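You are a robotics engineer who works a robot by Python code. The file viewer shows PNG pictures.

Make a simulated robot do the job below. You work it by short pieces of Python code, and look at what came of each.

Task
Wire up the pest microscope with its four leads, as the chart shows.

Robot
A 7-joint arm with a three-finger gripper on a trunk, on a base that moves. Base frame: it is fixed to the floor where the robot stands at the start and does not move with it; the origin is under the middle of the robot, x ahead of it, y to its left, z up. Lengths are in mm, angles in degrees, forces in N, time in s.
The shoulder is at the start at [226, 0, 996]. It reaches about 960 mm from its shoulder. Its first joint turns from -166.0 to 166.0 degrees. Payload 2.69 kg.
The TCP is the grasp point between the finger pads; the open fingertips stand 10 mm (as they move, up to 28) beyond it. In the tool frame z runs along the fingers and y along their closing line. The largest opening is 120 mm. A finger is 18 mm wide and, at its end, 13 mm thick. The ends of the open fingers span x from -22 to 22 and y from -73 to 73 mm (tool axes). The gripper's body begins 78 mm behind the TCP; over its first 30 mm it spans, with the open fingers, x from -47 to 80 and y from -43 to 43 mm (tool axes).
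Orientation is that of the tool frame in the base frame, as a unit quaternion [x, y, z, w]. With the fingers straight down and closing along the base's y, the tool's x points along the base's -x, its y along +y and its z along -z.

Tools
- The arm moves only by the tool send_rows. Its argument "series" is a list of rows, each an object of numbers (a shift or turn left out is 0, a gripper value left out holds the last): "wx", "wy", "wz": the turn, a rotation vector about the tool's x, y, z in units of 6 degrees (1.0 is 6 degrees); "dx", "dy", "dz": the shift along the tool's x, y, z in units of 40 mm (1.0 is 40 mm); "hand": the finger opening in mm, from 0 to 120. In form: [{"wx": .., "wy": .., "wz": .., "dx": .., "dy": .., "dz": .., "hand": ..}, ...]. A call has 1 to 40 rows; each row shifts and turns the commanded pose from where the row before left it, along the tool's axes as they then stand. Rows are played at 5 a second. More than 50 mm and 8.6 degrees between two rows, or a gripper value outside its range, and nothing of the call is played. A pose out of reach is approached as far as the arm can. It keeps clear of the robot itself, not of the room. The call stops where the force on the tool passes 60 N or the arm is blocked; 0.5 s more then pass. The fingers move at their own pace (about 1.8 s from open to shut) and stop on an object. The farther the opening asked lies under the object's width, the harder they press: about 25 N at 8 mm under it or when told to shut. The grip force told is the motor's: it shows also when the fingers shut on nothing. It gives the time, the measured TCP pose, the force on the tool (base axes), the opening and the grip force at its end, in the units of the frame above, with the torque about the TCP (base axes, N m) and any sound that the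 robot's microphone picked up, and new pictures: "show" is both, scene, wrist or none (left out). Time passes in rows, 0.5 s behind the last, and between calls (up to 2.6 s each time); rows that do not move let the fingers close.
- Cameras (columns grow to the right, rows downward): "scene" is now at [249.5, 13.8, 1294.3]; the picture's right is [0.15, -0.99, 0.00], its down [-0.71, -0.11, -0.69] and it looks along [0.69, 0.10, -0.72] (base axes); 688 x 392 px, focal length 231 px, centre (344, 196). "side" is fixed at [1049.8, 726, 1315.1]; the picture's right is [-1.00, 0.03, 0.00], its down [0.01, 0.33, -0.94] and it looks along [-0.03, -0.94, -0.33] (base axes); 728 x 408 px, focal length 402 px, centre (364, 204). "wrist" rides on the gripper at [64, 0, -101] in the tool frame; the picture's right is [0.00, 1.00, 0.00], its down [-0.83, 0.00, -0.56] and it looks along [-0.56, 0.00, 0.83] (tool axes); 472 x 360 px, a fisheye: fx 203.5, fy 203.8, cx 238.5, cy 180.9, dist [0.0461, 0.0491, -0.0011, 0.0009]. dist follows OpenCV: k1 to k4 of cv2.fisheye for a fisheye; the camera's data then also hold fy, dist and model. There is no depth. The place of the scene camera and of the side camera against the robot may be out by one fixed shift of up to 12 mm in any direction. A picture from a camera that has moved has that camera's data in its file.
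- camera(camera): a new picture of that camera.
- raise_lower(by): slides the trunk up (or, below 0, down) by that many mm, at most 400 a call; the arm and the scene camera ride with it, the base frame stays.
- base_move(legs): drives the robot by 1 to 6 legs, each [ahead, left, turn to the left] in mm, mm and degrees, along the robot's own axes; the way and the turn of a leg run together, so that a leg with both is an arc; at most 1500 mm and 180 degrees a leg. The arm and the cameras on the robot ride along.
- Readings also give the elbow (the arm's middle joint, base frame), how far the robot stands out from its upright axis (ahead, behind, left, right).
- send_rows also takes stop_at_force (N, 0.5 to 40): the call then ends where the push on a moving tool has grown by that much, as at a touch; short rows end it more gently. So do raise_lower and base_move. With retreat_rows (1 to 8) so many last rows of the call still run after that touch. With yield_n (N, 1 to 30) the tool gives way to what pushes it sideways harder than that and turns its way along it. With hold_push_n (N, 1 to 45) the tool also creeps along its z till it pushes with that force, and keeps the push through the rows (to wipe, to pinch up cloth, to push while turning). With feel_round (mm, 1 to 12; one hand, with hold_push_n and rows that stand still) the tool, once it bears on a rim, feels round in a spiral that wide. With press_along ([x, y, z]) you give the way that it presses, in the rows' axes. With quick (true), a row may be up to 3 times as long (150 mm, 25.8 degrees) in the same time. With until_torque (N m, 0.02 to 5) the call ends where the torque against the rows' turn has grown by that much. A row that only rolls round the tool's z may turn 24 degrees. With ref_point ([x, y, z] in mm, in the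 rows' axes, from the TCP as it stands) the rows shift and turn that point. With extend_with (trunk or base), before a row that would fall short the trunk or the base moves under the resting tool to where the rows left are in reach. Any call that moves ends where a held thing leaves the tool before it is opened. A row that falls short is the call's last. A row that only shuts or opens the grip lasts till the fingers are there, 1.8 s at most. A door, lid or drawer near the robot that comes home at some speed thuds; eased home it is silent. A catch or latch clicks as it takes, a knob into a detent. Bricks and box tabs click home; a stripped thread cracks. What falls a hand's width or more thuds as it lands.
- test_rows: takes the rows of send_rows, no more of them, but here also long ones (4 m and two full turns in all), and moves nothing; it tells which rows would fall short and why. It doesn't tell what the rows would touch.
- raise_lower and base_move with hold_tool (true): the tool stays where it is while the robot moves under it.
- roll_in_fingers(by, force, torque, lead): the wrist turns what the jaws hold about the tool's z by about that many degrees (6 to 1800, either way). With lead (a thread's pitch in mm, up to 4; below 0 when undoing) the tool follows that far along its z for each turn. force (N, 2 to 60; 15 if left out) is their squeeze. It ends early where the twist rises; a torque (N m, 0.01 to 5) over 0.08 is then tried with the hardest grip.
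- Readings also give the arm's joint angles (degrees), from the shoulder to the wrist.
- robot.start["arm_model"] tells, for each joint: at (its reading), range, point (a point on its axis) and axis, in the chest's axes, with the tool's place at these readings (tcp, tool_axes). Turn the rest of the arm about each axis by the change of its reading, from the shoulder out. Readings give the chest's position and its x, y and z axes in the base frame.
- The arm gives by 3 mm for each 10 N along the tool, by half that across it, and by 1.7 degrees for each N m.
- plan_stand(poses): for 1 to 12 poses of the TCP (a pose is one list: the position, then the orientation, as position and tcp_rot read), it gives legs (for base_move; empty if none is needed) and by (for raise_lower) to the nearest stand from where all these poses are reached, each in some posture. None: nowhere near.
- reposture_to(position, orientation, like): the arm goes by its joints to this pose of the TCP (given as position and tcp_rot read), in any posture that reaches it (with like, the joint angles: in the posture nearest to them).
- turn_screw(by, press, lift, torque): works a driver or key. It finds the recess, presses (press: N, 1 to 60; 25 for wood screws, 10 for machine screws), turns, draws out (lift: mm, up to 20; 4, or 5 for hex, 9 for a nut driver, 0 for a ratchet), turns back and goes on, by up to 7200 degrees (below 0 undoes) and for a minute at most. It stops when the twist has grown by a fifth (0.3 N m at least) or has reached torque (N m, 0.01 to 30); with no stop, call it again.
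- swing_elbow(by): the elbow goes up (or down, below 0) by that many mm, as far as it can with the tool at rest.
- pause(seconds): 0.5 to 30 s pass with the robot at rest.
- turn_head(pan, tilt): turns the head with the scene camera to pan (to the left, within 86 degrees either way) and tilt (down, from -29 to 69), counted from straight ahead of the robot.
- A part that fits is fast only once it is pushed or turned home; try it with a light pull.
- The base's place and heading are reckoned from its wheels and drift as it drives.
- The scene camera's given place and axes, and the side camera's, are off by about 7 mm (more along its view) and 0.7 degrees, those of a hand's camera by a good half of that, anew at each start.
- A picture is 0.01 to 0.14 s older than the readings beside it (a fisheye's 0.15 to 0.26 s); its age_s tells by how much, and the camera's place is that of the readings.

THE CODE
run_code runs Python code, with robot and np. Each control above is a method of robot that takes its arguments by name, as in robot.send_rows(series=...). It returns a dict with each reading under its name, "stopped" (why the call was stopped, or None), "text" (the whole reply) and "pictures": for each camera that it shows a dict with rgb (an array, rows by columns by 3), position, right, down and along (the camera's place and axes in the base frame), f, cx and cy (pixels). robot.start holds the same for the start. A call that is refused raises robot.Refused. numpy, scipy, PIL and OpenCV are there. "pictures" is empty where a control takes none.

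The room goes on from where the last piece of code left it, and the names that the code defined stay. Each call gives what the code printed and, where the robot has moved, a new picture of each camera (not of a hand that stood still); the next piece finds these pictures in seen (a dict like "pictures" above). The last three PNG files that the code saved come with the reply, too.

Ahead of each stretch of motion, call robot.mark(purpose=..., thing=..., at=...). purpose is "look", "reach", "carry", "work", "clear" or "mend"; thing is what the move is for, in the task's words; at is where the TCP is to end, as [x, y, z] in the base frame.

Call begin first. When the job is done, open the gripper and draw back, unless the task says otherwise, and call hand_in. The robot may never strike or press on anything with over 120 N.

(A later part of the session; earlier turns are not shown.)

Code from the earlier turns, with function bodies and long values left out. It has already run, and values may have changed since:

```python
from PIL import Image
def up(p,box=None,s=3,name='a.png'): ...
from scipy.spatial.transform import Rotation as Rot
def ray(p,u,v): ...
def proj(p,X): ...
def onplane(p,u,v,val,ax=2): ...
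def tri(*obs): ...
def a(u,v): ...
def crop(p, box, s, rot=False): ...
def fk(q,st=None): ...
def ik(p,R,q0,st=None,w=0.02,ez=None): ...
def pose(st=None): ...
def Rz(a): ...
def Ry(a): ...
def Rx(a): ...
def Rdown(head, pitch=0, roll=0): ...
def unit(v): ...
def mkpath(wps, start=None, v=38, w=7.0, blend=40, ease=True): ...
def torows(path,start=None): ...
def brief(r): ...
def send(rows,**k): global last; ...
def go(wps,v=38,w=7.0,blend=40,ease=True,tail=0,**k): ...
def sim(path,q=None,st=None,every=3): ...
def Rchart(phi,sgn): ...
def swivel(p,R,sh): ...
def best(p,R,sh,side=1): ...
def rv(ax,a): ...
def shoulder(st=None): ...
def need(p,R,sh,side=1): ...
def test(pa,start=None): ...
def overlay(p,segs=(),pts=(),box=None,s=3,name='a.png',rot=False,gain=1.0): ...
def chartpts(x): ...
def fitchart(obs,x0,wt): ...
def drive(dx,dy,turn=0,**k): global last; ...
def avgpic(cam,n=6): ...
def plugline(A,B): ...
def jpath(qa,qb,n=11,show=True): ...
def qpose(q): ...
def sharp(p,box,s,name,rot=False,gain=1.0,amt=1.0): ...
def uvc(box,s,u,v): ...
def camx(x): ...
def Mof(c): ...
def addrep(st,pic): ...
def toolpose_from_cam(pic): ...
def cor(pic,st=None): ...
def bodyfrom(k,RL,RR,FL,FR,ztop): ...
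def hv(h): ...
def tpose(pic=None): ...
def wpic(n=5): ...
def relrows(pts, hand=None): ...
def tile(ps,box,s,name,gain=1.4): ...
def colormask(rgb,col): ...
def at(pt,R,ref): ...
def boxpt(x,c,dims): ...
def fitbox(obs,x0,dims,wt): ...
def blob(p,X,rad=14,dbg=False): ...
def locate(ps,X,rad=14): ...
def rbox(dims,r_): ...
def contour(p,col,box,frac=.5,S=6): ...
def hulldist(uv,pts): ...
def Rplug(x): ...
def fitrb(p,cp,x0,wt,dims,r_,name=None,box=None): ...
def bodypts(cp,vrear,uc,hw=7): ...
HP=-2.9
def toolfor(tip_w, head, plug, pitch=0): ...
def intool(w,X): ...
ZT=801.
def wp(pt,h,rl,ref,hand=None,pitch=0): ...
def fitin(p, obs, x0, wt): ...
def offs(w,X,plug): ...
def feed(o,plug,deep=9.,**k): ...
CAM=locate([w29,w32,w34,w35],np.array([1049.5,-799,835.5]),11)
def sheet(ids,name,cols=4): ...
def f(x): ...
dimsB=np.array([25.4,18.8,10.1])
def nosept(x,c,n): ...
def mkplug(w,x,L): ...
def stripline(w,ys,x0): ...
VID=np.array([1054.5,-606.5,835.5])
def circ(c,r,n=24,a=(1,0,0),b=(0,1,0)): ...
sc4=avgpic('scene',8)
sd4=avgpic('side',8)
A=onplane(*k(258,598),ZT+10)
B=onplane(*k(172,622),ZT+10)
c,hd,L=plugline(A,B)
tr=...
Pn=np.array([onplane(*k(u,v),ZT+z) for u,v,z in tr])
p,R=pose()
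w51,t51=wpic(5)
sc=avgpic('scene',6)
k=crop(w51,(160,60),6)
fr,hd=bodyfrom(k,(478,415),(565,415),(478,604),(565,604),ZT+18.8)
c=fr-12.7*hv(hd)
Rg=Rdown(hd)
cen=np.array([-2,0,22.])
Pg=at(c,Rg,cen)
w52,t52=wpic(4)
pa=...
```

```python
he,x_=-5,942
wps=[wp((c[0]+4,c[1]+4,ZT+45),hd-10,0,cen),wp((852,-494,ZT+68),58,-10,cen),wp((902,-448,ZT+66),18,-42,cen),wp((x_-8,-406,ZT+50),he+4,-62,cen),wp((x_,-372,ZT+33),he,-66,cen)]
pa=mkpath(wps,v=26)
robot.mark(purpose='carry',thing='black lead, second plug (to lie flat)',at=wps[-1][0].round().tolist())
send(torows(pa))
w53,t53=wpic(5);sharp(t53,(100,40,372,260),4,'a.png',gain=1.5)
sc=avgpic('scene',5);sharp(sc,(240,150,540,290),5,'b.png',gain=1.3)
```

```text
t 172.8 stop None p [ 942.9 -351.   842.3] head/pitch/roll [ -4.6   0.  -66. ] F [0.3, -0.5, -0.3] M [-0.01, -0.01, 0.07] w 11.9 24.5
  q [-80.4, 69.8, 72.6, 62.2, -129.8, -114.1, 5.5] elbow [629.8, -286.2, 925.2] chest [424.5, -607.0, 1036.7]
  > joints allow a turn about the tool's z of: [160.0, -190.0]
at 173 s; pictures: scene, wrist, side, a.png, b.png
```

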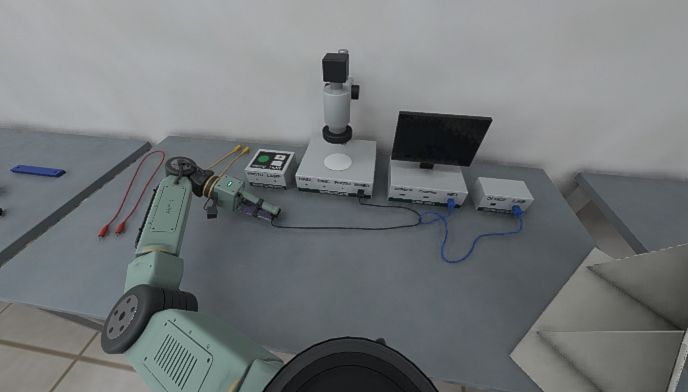

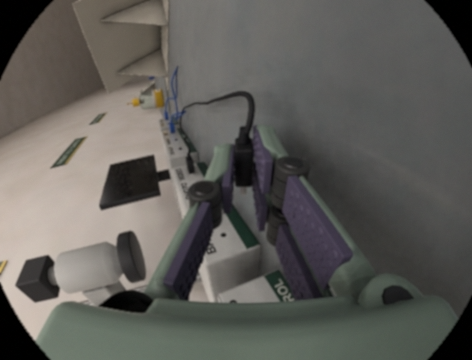

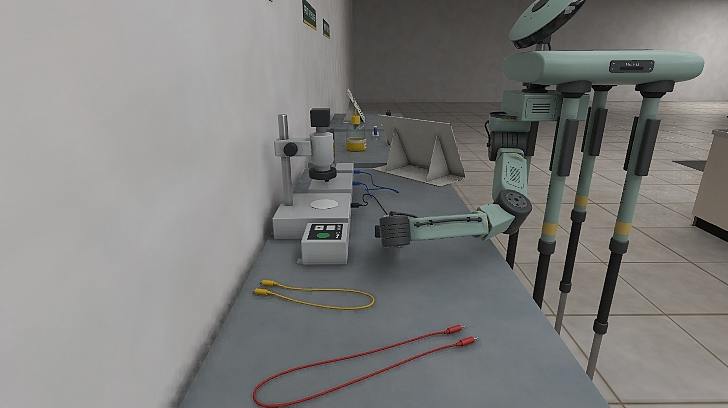

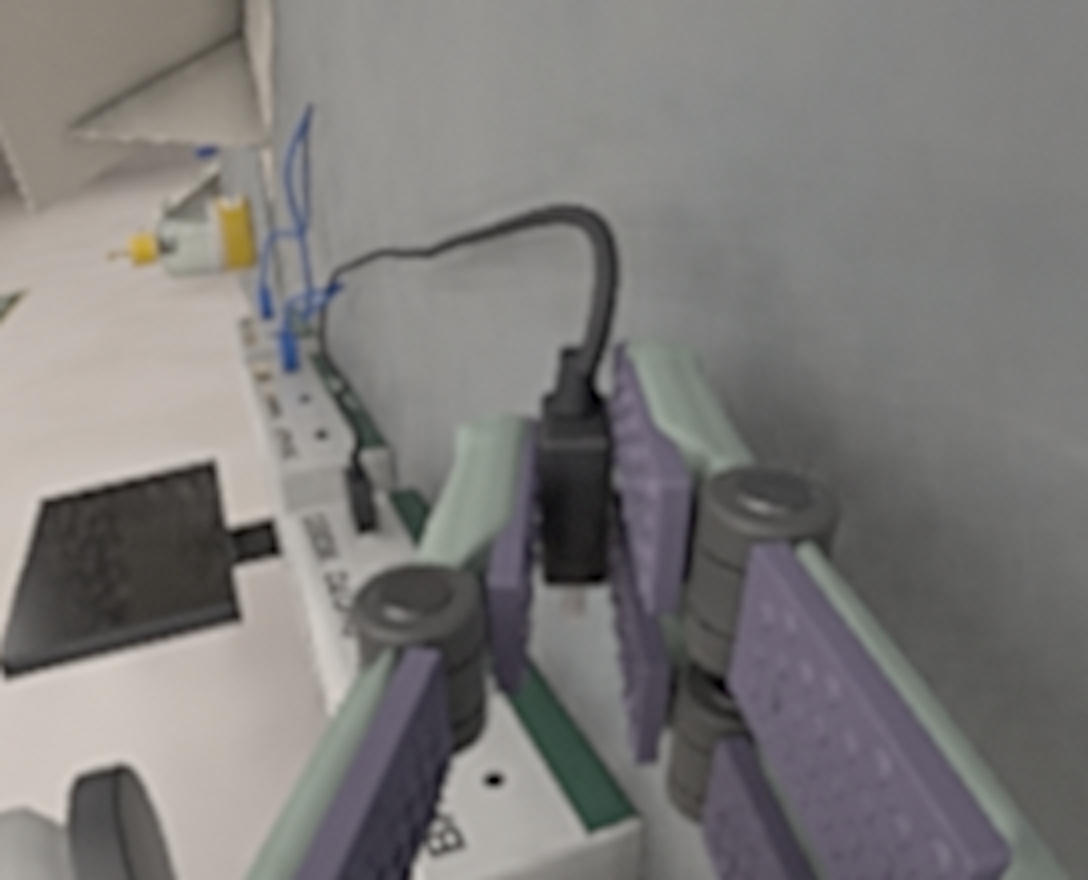

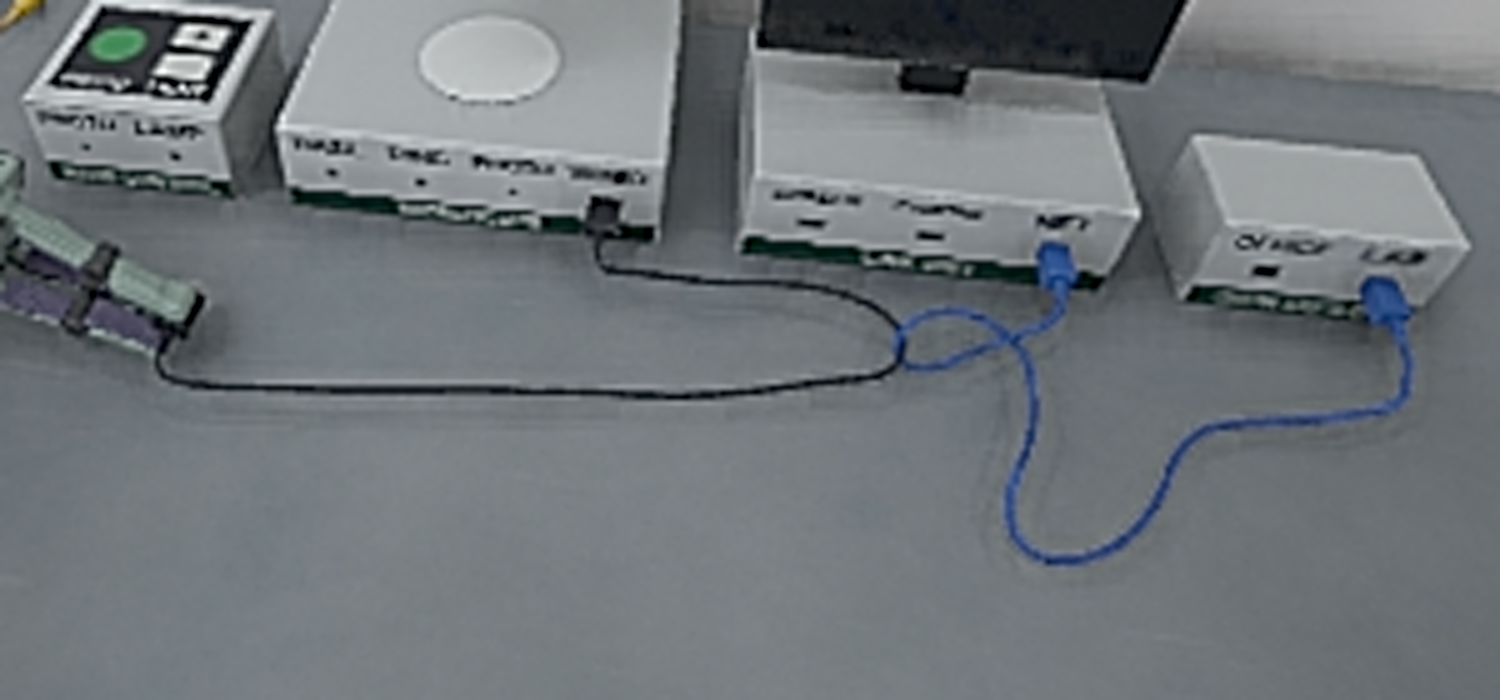

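```python
R1=Rdown(-5,0,-65.5)
P1=np.array([943,-371,836.2])
robot.mark(purpose='carry',thing='black lead, second plug (to lie flat)',at=P1.round().tolist())
r=go([(P1,R1)],v=9,stop_at_force=6)
if r['stopped'] is None:
    p,R=pose();side=hv(-5+90)
    robot.mark(purpose='clear',thing='black lead, second plug',at=(p+side*24).round().tolist())
    send([{'hand':21}])
    r=go([(p+side*24+[-4,0,0],R)],v=8,stop_at_force=6)
    w54,t54=wpic(5);sharp(t54,(180,70,320,200),7,'a.png',gain=1.6)
```

```text
t 174.4 stop None p [ 941.7 -371.5  836. ] head/pitch/roll [ -5.2  -0.  -66. ] F [0.4, -0.2, 0.4] M [0.04, -0.01, -0.01] w 11.9 24.9
  q [-82.1, 70.6, 77.5, 66.8, -132.7, -109.9, 5.3] elbow [623.8, -284.0, 927.3] chest [424.3, -607.1, 1038.1]
  > joints allow a turn about the tool's z of: [170.0, -190.0]
t 174.9 stop None p [ 941.9 -371.6  835.7] head/pitch/roll [ -5.1   0.  -65.4] F [0.1, 0.4, 0.0] M [0.0, -0.02, -0.03] w 21.2 0.0
  q [-82.2, 70.6, 77.4, 67.2, -132.4, -109.6, 5.4] elbow [620.0, -282.0, 924.4] chest [424.4, -607.0, 1038.1]
  > mean force: [-0.19, 0.06, 0.25]
  > joints allow a turn about the tool's z of: [170.0, -190.0]
t 176.7 stop None p [ 940.4 -346.6  836.7] head/pitch/roll [ -5.2   0.2 -66. ] F [-0.3, -0.1, -0.5] M [-0.01, 0.01, -0.02] w 21.2 0.1
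  q [-80.6, 71.4, 76.3, 60.8, -132.0, -113.4, 8.6] elbow [631.5, -284.0, 932.9] chest [424.3, -607.1, 1038.1]
  > joints allow a turn about the tool's z of: [160.0, -200.0]
at 177 s; pictures: scene, wrist, side, a.png
```

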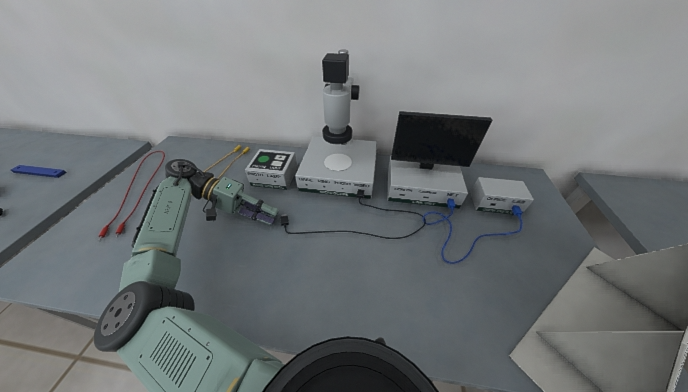

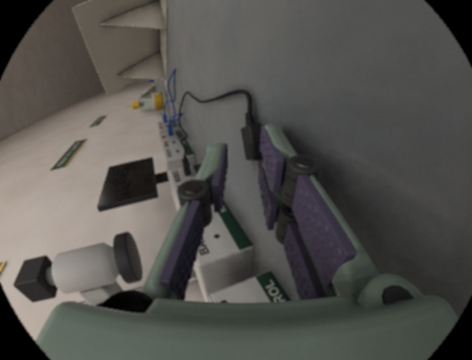

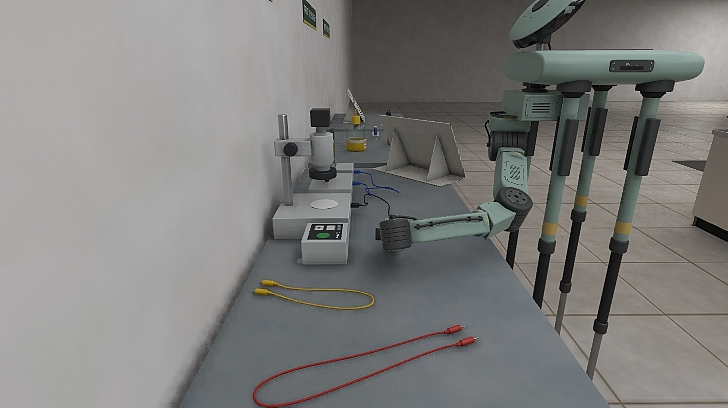

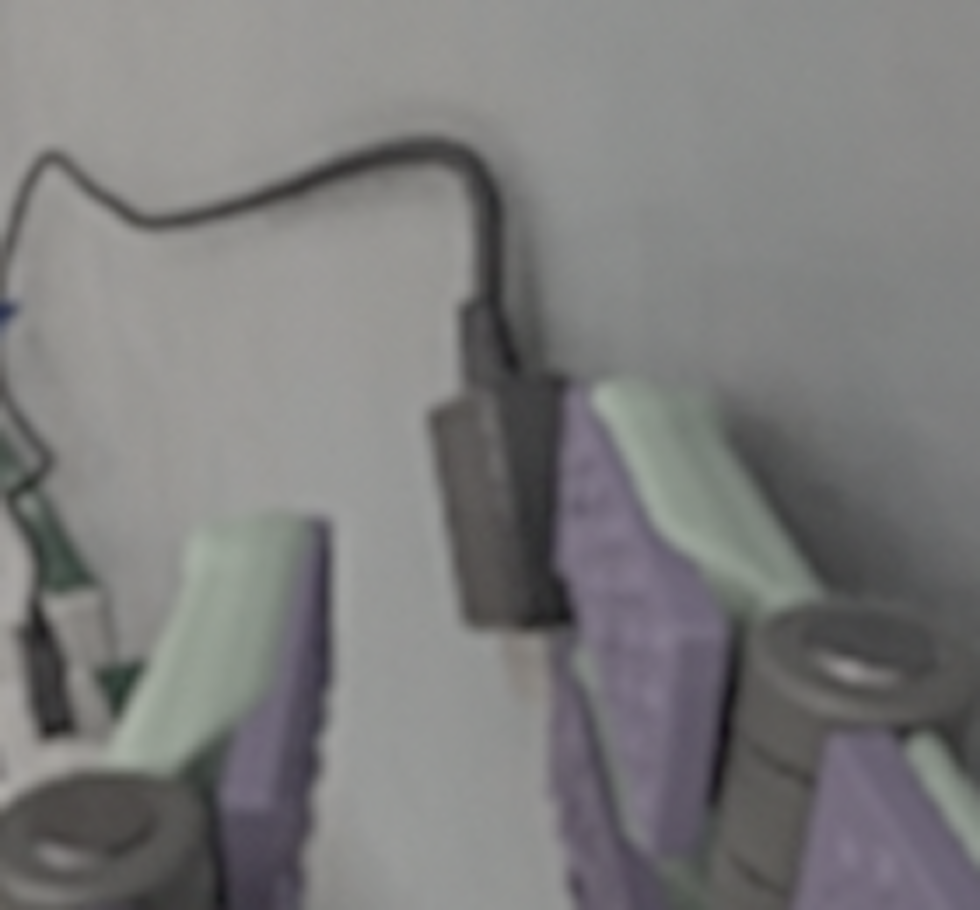

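```python
k4=crop(w54,(180,70),7)
obs4=[((-1,1,1),k4(429,412)),((-1,1,-1),k4(492,392)),((1,1,1),k4(465,626)),((1,1,-1),k4(525,629)),((-1,-1,-1),k4(558,374)),((1,-1,-1),k4(572,620))]
x=fitbox(obs4,np.array([945,-410,ZT+11,-5,8,50.]),dimsB,np.array([.01,.01,.3,.01,.02,.01]))
p,R=pose()
hd=x[3];Rg=Rdown(hd);c=np.array([x[0],x[1],ZT+10]);Pg=at(c,Rg,[-12,0,20])
wps=[(p+[-3,-6,24],Rdown(-5,0,-50),36),(Pg+[0,16,44],Rdown(hd,0,-18),36),(Pg+[0,0,28],Rg,36)]
robot.mark(purpose='reach',thing='black lead, second plug',at=Pg.round().tolist())
go(wps)
w55,t55=wpic(5);sharp(t55,(180,90,320,220),8,'a.png',gain=1.6)
```

```text
[ 938.5 -394.1  807.8   16.8   -1.2   45.2] res [-1.7 -1.   1.8  0.1 -2.6  1.2  1.2 -0.1 -0.3  2.4  1.3 -2.5]
t 179.7 stop None p [ 927.4 -396.6  858.1] head/pitch/roll [16.8 -0.5 -0.2] F [1.0, 0.5, -0.1] M [0.0, 0.03, 0.0] w 36.5 0.1
  q [-87.4, 97.9, 87.0, 111.8, -98.8, -90.0, -44.3] elbow [597.8, -262.2, 1090.8] chest [424.3, -607.0, 1038.3]
  > joints allow a turn about the tool's z of: [210.0, -130.0]
at 180 s; pictures: scene, wrist, side, a.png
```

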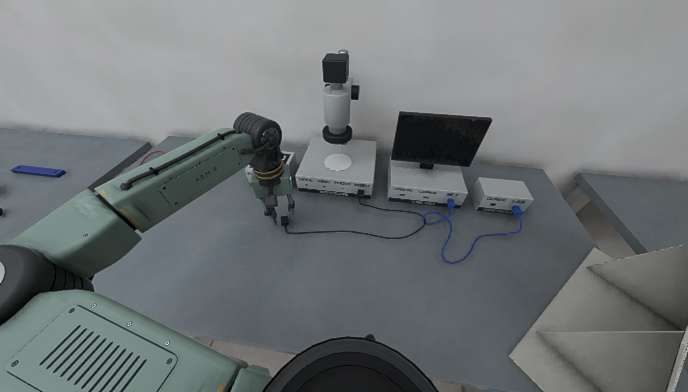

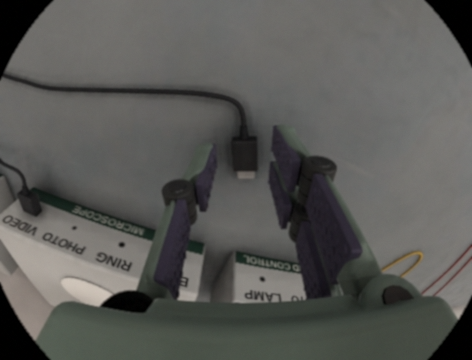

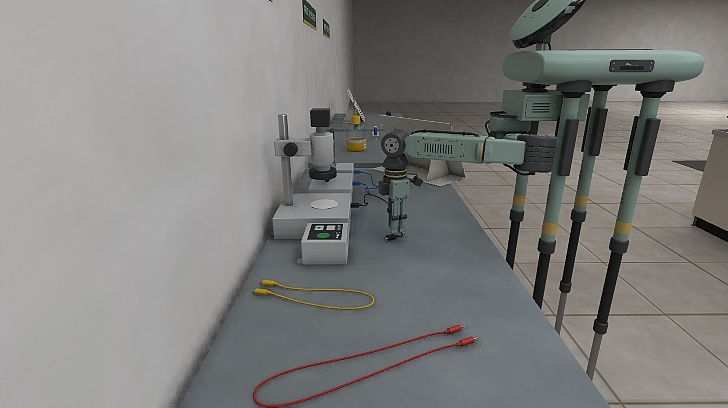

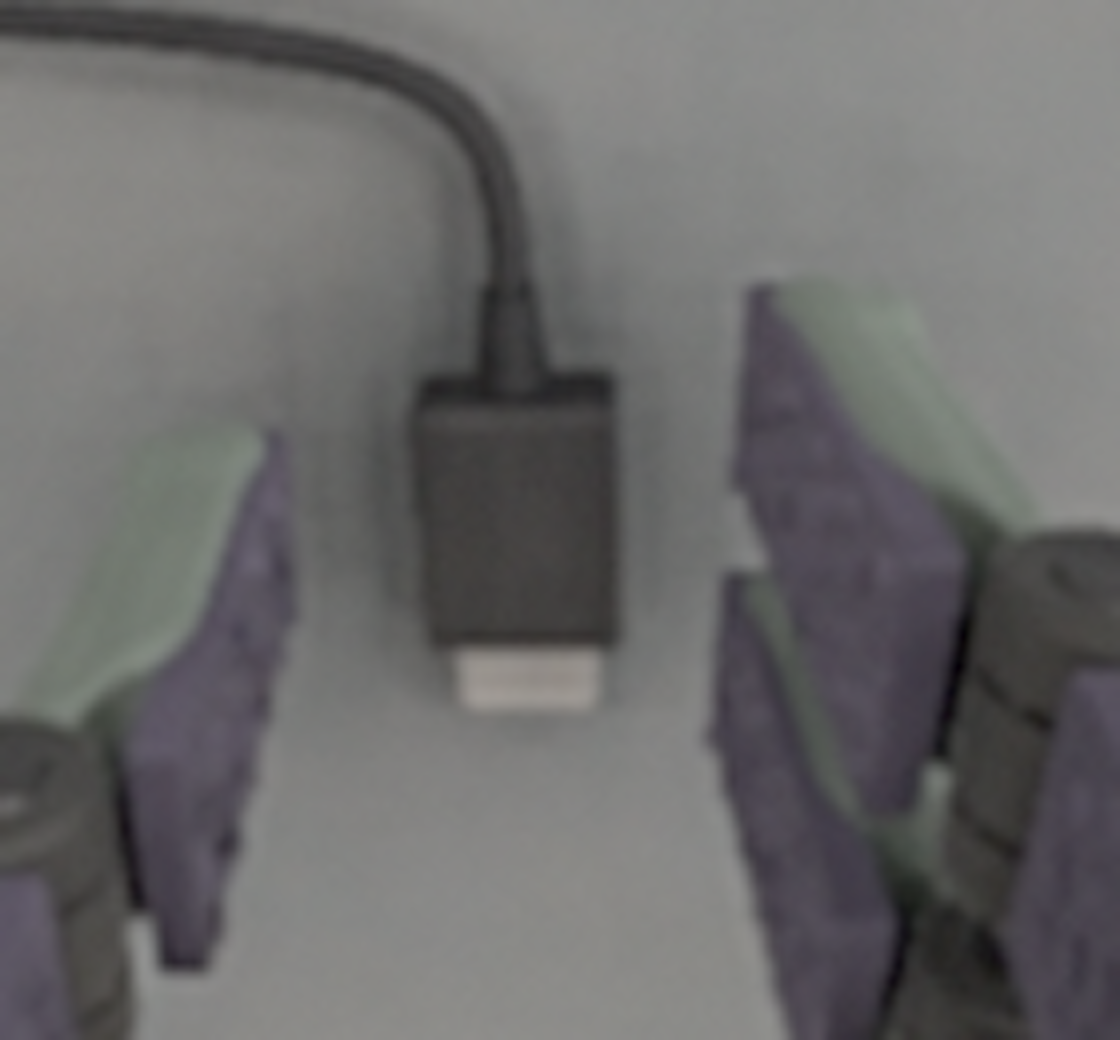

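```python
k5=crop(w55,(180,90),8)
obs=[((-1,-1,1),k5(414,412)),((-1,1,1),k5(616,408)),((1,-1,1),k5(433,644)),((1,1,1),k5(620,640)),((-1,-1,-1),k5(422,378)),((-1,1,-1),k5(612,372))]
x5=fitbox(obs,np.array([938,-394,ZT+5.1,17,0,0.]),dimsB,np.array([.01,.01,2,.01,.3,.3]))
obs4=[((-1,-1,1),k4(429,412)),((-1,1,1),k4(492,392)),((1,-1,1),k4(465,626)),((1,1,1),k4(525,629)),((-1,1,-1),k4(558,374)),((1,1,-1),k4(572,620))]
xx=fitbox(obs+obs4,x5.copy(),dimsB,np.array([.01,.01,.5,.01,.05,.05]))
Rb=Rz(x5[3])@Ry(x5[4])@Rx(x5[5])
for uv in ((460,713),(602,708)): print(Rb.T@(onplane(*k5(*uv),x5[2]+2.2)-x5[:3]))
hd=x5[3];Rg=Rdown(hd);c=x5[:3].copy();Pg=at(c,Rg,[-12,0,23]);print(Pg)
robot.mark(purpose='reach',thing='black lead, second plug',at=Pg.round().tolist())
r=go([(Pg+[0,0,14],Rg,30),(Pg,Rg,30)],v=10,w=4,blend=6)
send([{'hand':0}])
w56,t56=wpic(6);sharp(t56,(195,120,295,220),10,'a.png',gain=1.8)
```

```text
[ 937.1 -392.5  806.1   19.9   -0.3    1.1] res [ 0.4  0.3  0.1 -0.1  0.   0.3 -0.3  0.1 -0.  -0.2 -0.2 -0.3]
[ 937.4 -392.5  807.5   20.2   -2.6    5.4] res [-0.3  0.6 -0.6  0.7 -0.5  1.2 -0.6  1.7  0.4  0.5  0.2  0.9  0.2 -0.9 -1.3 -1.2 -0.9 -1.  -1.6 -1.   1.8  0.2  4.  -1.6]
[22.6 -7.3  2.2]
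[22.7  7.9  1.9]
[ 925.8 -396.6  829.1]
t 181.2 stop None p [ 926.7 -399.4  828.9] head/pitch/roll [19.6  0.2  0.2] F [-0.8, -0.4, 0.2] M [-0.02, 0.01, 0.03] w 30.0 0.3
  q [-87.5, 96.4, 90.3, 113.0, -95.6, -87.4, -47.9] elbow [594.4, -255.9, 1080.2] chest [424.3, -607.1, 1038.3]
  > joints allow a turn about the tool's z of: [220.0, -120.0]
t 181.9 stop None p [ 926.7 -399.5  828.9] head/pitch/roll [19.6  0.2  0.2] F [1.0, 0.3, 0.0] M [0.04, -0.03, 0.0] w 21.9 25.3
  q [-87.5, 96.4, 90.3, 113.1, -95.6, -87.3, -48.0] elbow [594.4, -255.9, 1080.2] chest [424.3, -607.1, 1038.3]
  > mean force: [0.03, 0.1, 0.06]
  > joints allow a turn about the tool's z of: [220.0, -120.0]
at 182 s; pictures: scene, wrist, side, a.png
```

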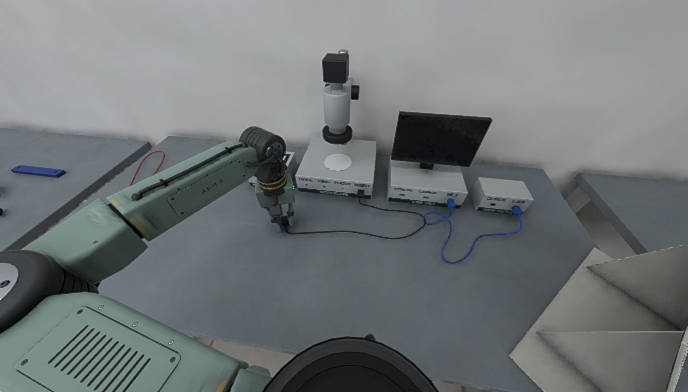

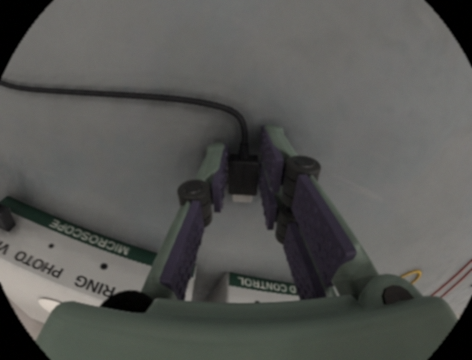

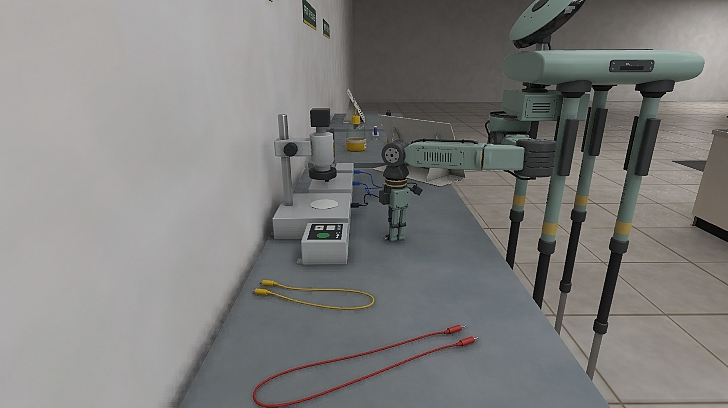

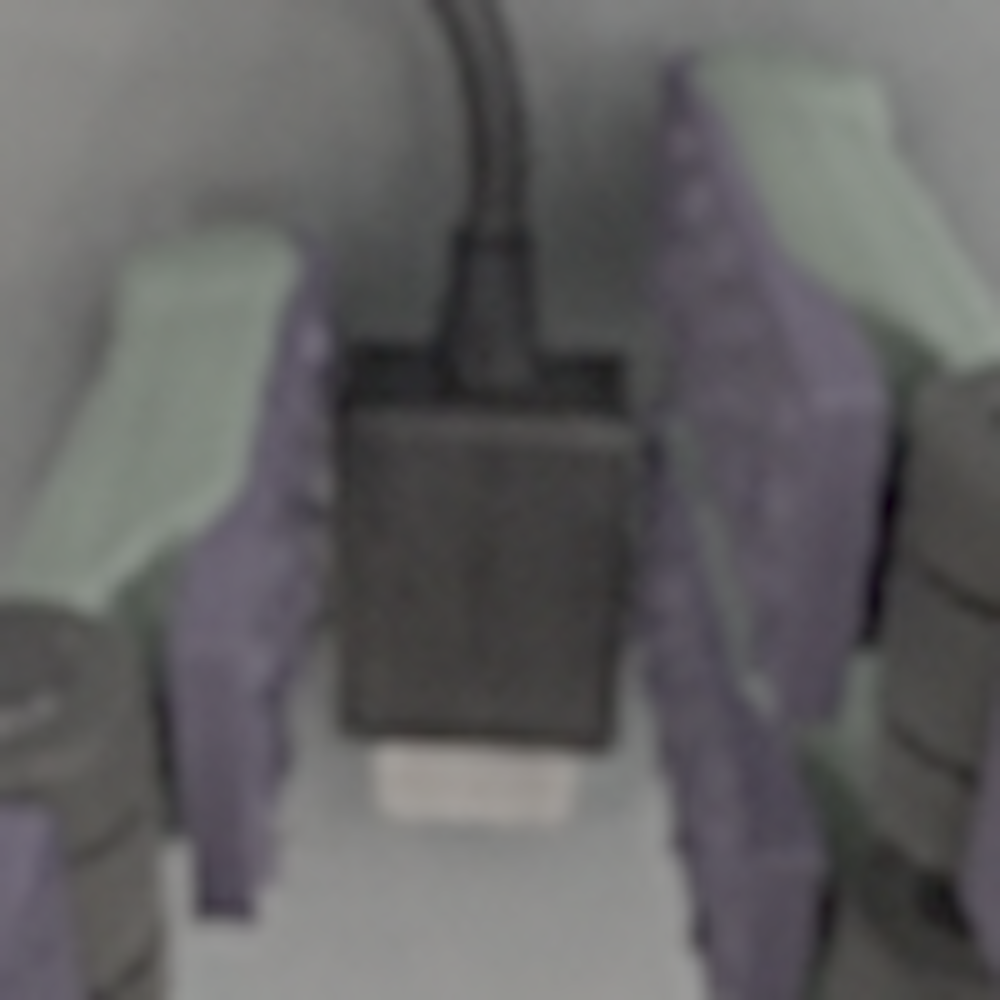

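```python
k=crop(w56,(195,120),10)
obs=[((-1,-1,1),k(333,412)),((-1,1,1),k(634,424)),((1,-1,1),k(340,738)),((1,1,1),k(612,750)),((-1,-1,-1),k(345,342)),((-1,1,-1),k(625,354))]
xg=fitbox(obs,np.array([938,-395,ZT+5.1,19.6,0,0.]),dimsB,np.array([.01,.01,2,.01,.5,.5]))
plug=mkplug(w56,xg,dimsB[0]/2+9.9);print(plug['tip'],Rot.from_matrix(plug['R']@np.diag([-1.,-1,1])).as_euler('ZYX',degrees=True))
ims=[]
for w in (w53,w54,w55):
    uv=proj(w,VID+[-12,0,0]).round().astype(int);u0=max(uv[0]-25,0)
    sharp(w,(u0,uv[1]-30,u0+50,uv[1]+30),10,'t.png',gain=1.3);ims.append(Image.open('t.png').copy())
S=Image.new('RGB',(1500,600));[S.paste(im,(500*i,0)) for i,im in enumerate(ims)];S.save('a.png')
sd=avgpic('side',10);sharp(sd,(340,160,400,220),14,'b.png',gain=1.2,amt=.3)
```

```text
[ 938.5 -395.6  806.2   18.6   -0.5    0.8] res [ 0.4  0.3  0.1 -0.1 -0.1  0.1 -0.4 -0.5  0.   0.3 -0.1 -0.2]
[-35.   -0.9  22.6] [ 0.9 -0.4 -0.7]
at 182 s; pictures: t.png, a.png, b.png
```

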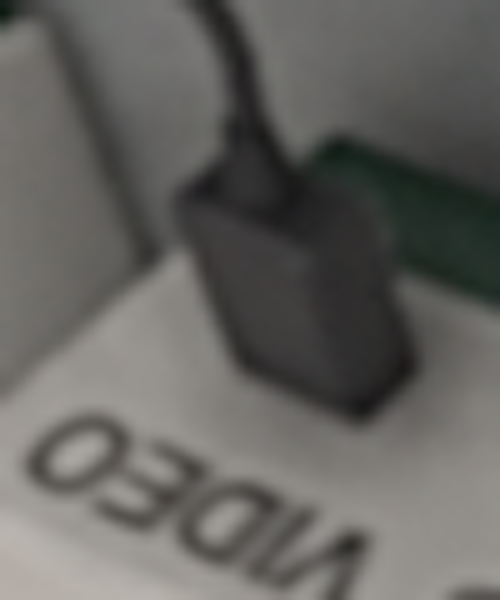

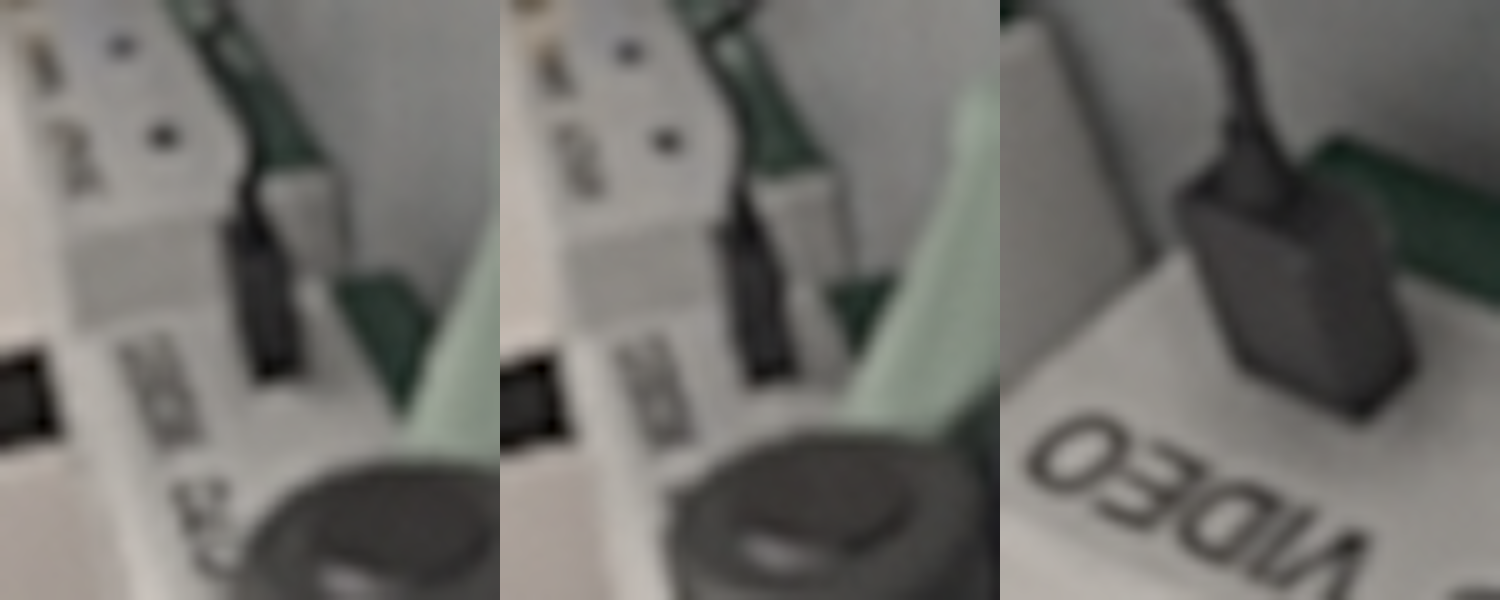

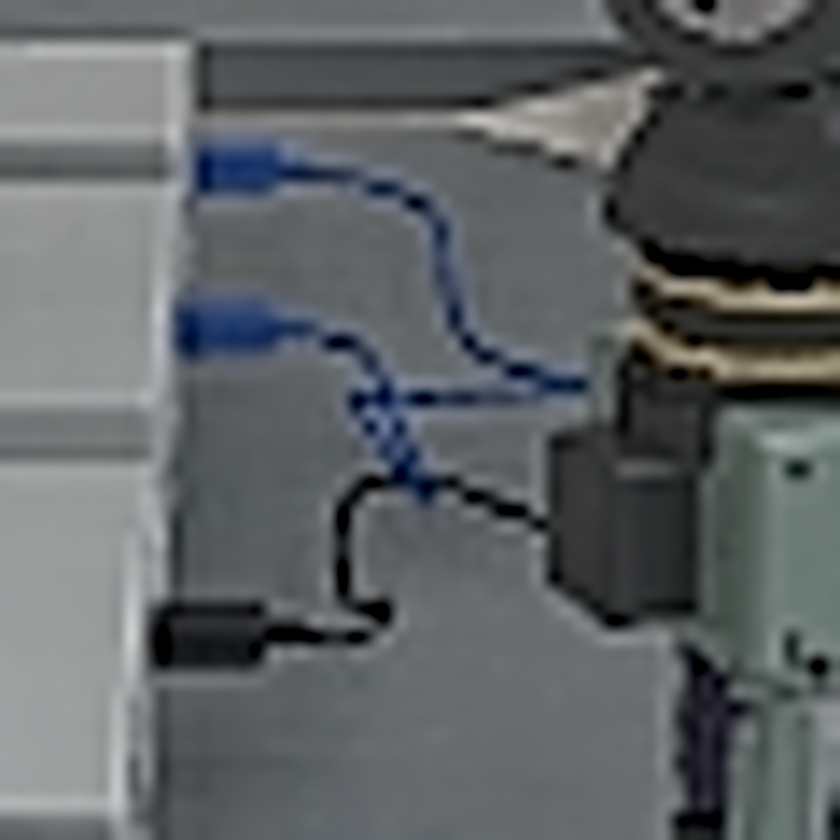

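```python
p,R=pose()
Pt,Rt=toolfor(CAM-14*hv(HP),HP,plug)
wps=[(p+[4,-4,40],R),(np.array([955,-500,925.]),Rdown(10)),(np.array([975,-720,925.]),Rdown(0)),(Pt-14*hv(HP)+[0,8,34],Rt),(Pt,Rt)]
pa=mkpath(wps,v=32,w=5,blend=35);print(len(pa),test(pa)[0])
robot.mark(purpose='carry',thing='black lead, plug to Link unit CAMERA',at=Pt.round().tolist())
send(torows(pa))
w57,t57=wpic(6)
b=blob(w57,CAM,12);print(b,proj(w57,CAM));X=onplane(w57,*b[0],835.5);print(X,offs(w57,X,plug),offs(w57,CAM,plug))
sharp(t57,(190,130,300,260),8,'a.png',gain=1.5)
```

```text
18 []
t 186.0 stop None p [ 999.1 -792.7  859.6] head/pitch/roll [-2.1 -0.3 -0.7] F [-0.6, 0.7, -0.1] M [0.01, 0.04, -0.03] w 21.9 25.5
  q [-33.5, 102.3, 91.8, 101.2, -102.4, -85.4, -68.0] elbow [846.5, -466.9, 1115.5] chest [424.4, -607.1, 1037.7]
  > joints allow a turn about the tool's z of: [240.0, -110.0]
(array([234.3, 211.2]), np.float32(101.84941)) [237.2 214.5]
[1045.2 -801.   835.5] [11.9  5.3  0.8] [15.3  2.9  0.7]
at 186 s; pictures: scene, wrist, side, a.png
```

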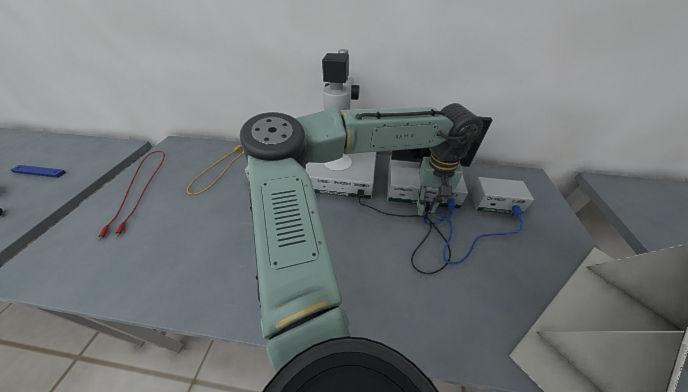

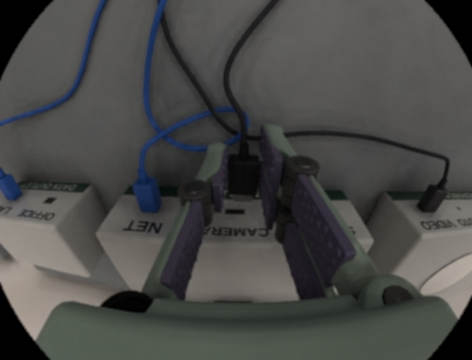

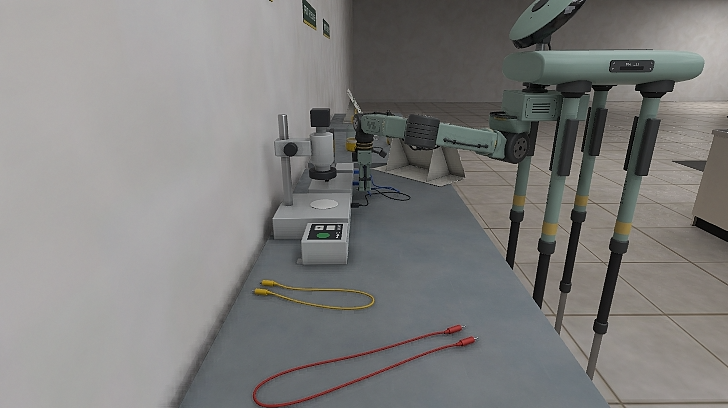

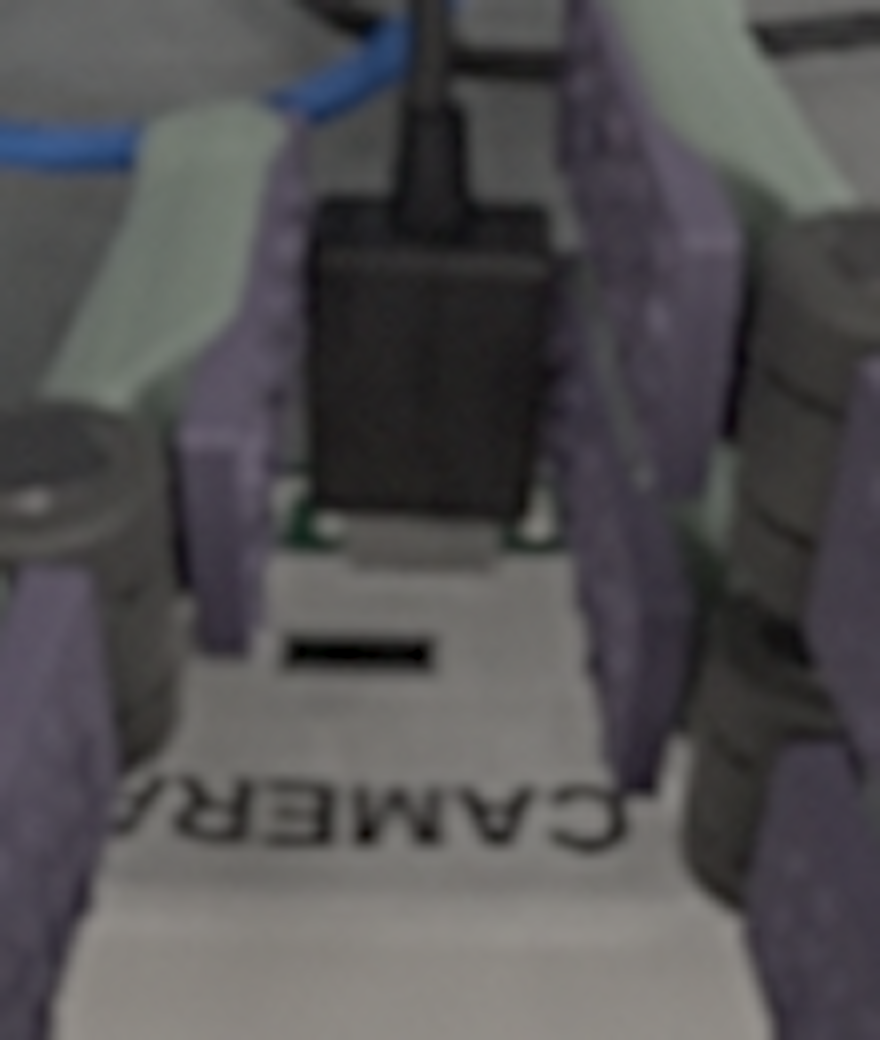

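```python
X=onplane(w57,*b[0],835.7);o=offs(w57,X,plug);print(X,o)
p,R=pose();p48=p.copy()
robot.mark(purpose='work',thing='black lead, plug into Link unit CAMERA',at=(p+R@plug['R']@(o+[9.5,0,0])).round().tolist())
r=feed(o,plug,deep=8.)
p,R=pose();print('moved',plug['R'].T@R.T@(p-p48))
w58,t58=wpic(6);sharp(t58,(205,140,285,230),11,'a.png',gain=1.7)
```

```text
[1045.  -800.9  835.7] [11.7  5.3  0.6]
t 188.3 stop stopped in row 9: the force on the tool changed by as much as was asked; the commanded pose now lies on the row's line, as far along as the tool got p [1014.  -798.7  859.1] head/pitch/roll [-1.9 -0.3 -0.6] F [0.5, 0.8, -0.1] M [0.01, 0.02, 0.06] w 21.9 25.1
  q [-31.7, 101.8, 92.0, 97.8, -101.9, -86.1, -66.6] elbow [853.2, -472.9, 1108.4] chest [424.4, -607.0, 1037.7]
  > joints allow a turn about the tool's z of: [240.0, -110.0]
  > stopped in row 9: the force on the tool changed by as much as was asked; the commanded pose now lies on the row's line, as far along as the tool got
moved [15.2  5.2  0.5]
at 188 s; pictures: scene, wrist, side, a.png
```

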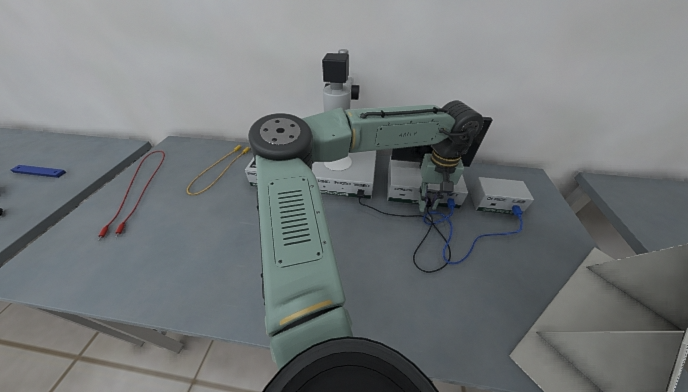

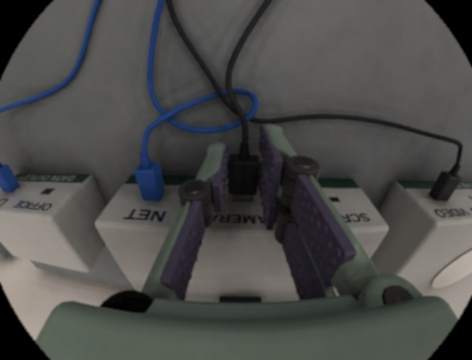

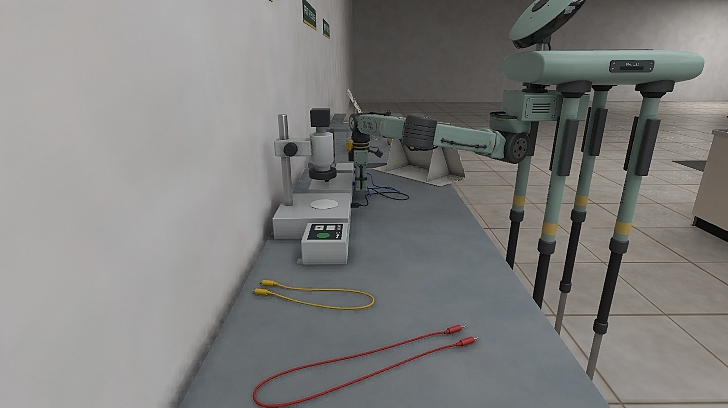

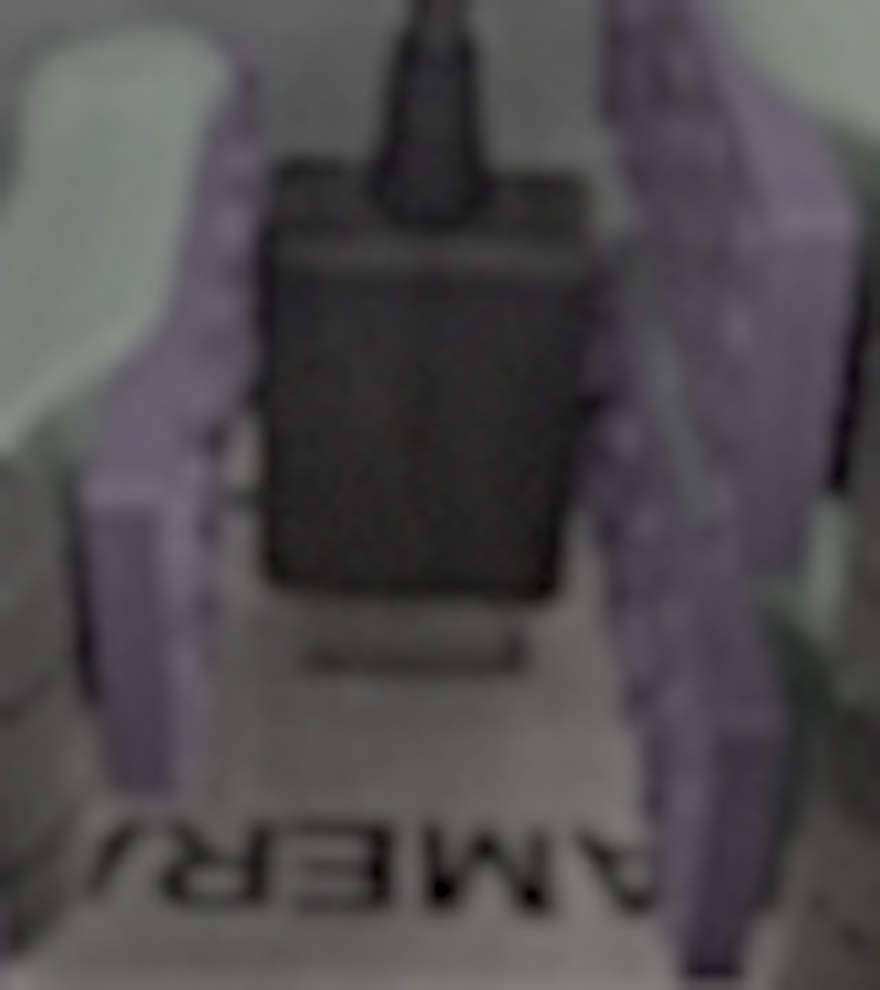

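```python
p49=pose()[0]
r=send([{'dx':0}]*8,hold_push_n=16,press_along=plug['R'][:,0].tolist(),feel_round=2)
p,R=pose();print('moved',plug['R'].T@R.T@(p-p49))
w59,t59=wpic(6);sharp(t59,(205,140,285,230),11,'a.png',gain=1.7)
```

```text
t 194.0 stop stopped in row 8: it sank and bears again, or is held from two sides; the commanded pose is now the measured one p [1022.1 -798.5  861. ] head/pitch/roll [-2.5 -5.  -1.9] F [-3.5, 1.6, 1.4] M [0.04, -0.01, 0.02] w 20.9 24.9
  q [-30.3, 99.6, 91.0, 91.9, -104.9, -89.2, -61.8] elbow [856.3, -477.8, 1099.1] chest [424.2, -607.0, 1037.7]
  > mean force: [-8.15, 1.36, 0.67]
  > joints allow a turn about the tool's z of: [230.0, -120.0]
  > the tool went since the first touch: [8.3, 0.7, 0.8]
  > heard: snap
  > stopped in row 8: it sank and bears again, or is held from two sides; the commanded pose is now the measured one
moved [ 7.9 -0.6 -2.6]
at 194 s; pictures: scene, wrist, side, a.png
```

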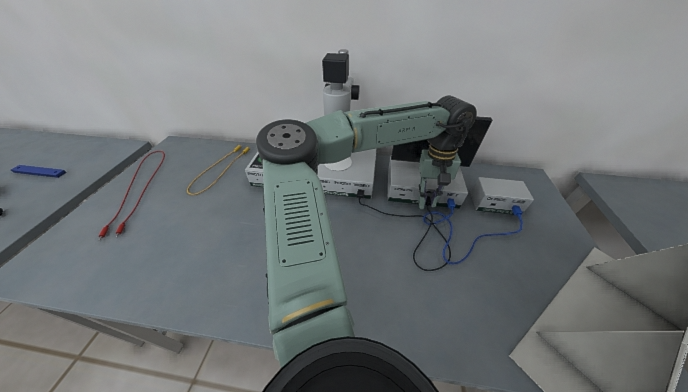

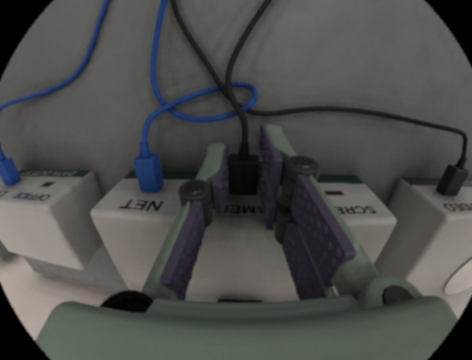

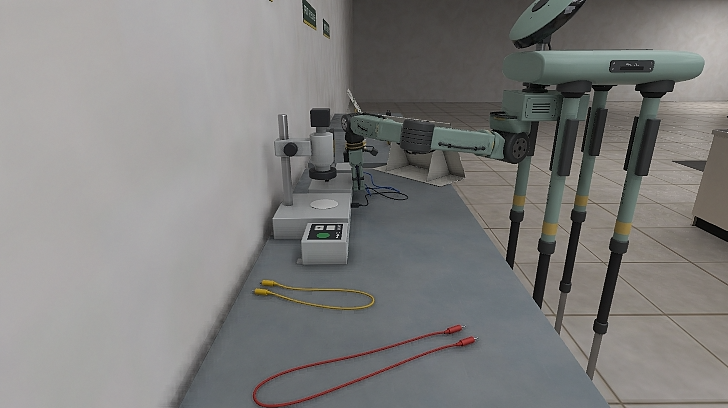

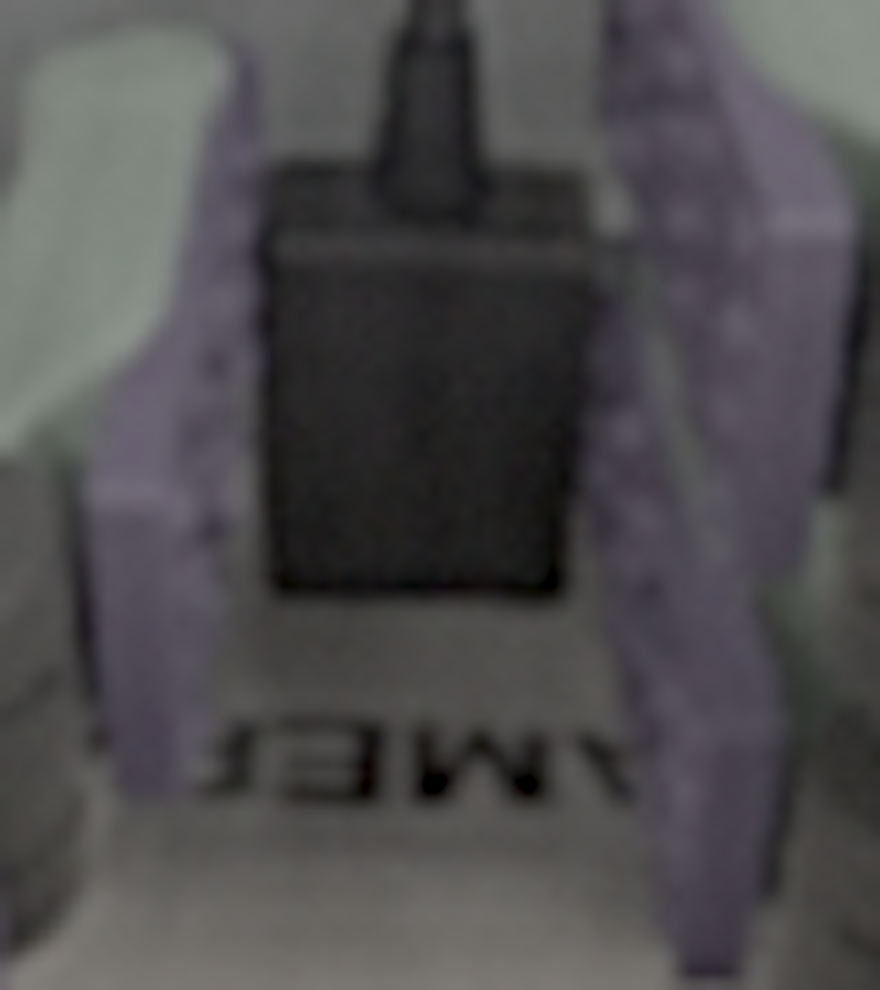

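```python
sd5=avgpic('side',12);sc5=avgpic('scene',10)
sharp(sd5,(235,265,315,315),14,'a.png',gain=1.1,amt=.5)
sharp(sd5,(425,315,495,355),16,'b.png',gain=1.1,amt=.5)
sharp(sc5,(60,120,300,392),4,'c.png',gain=1.2)
print(sd5['position'],sd5['right'],sd5['along'])
```

```text
[1049.8  726.  1315.1] [-1.  0.  0.] [-0.  -0.9 -0.3]
at 194 s; pictures: a.png, b.png, c.png
```

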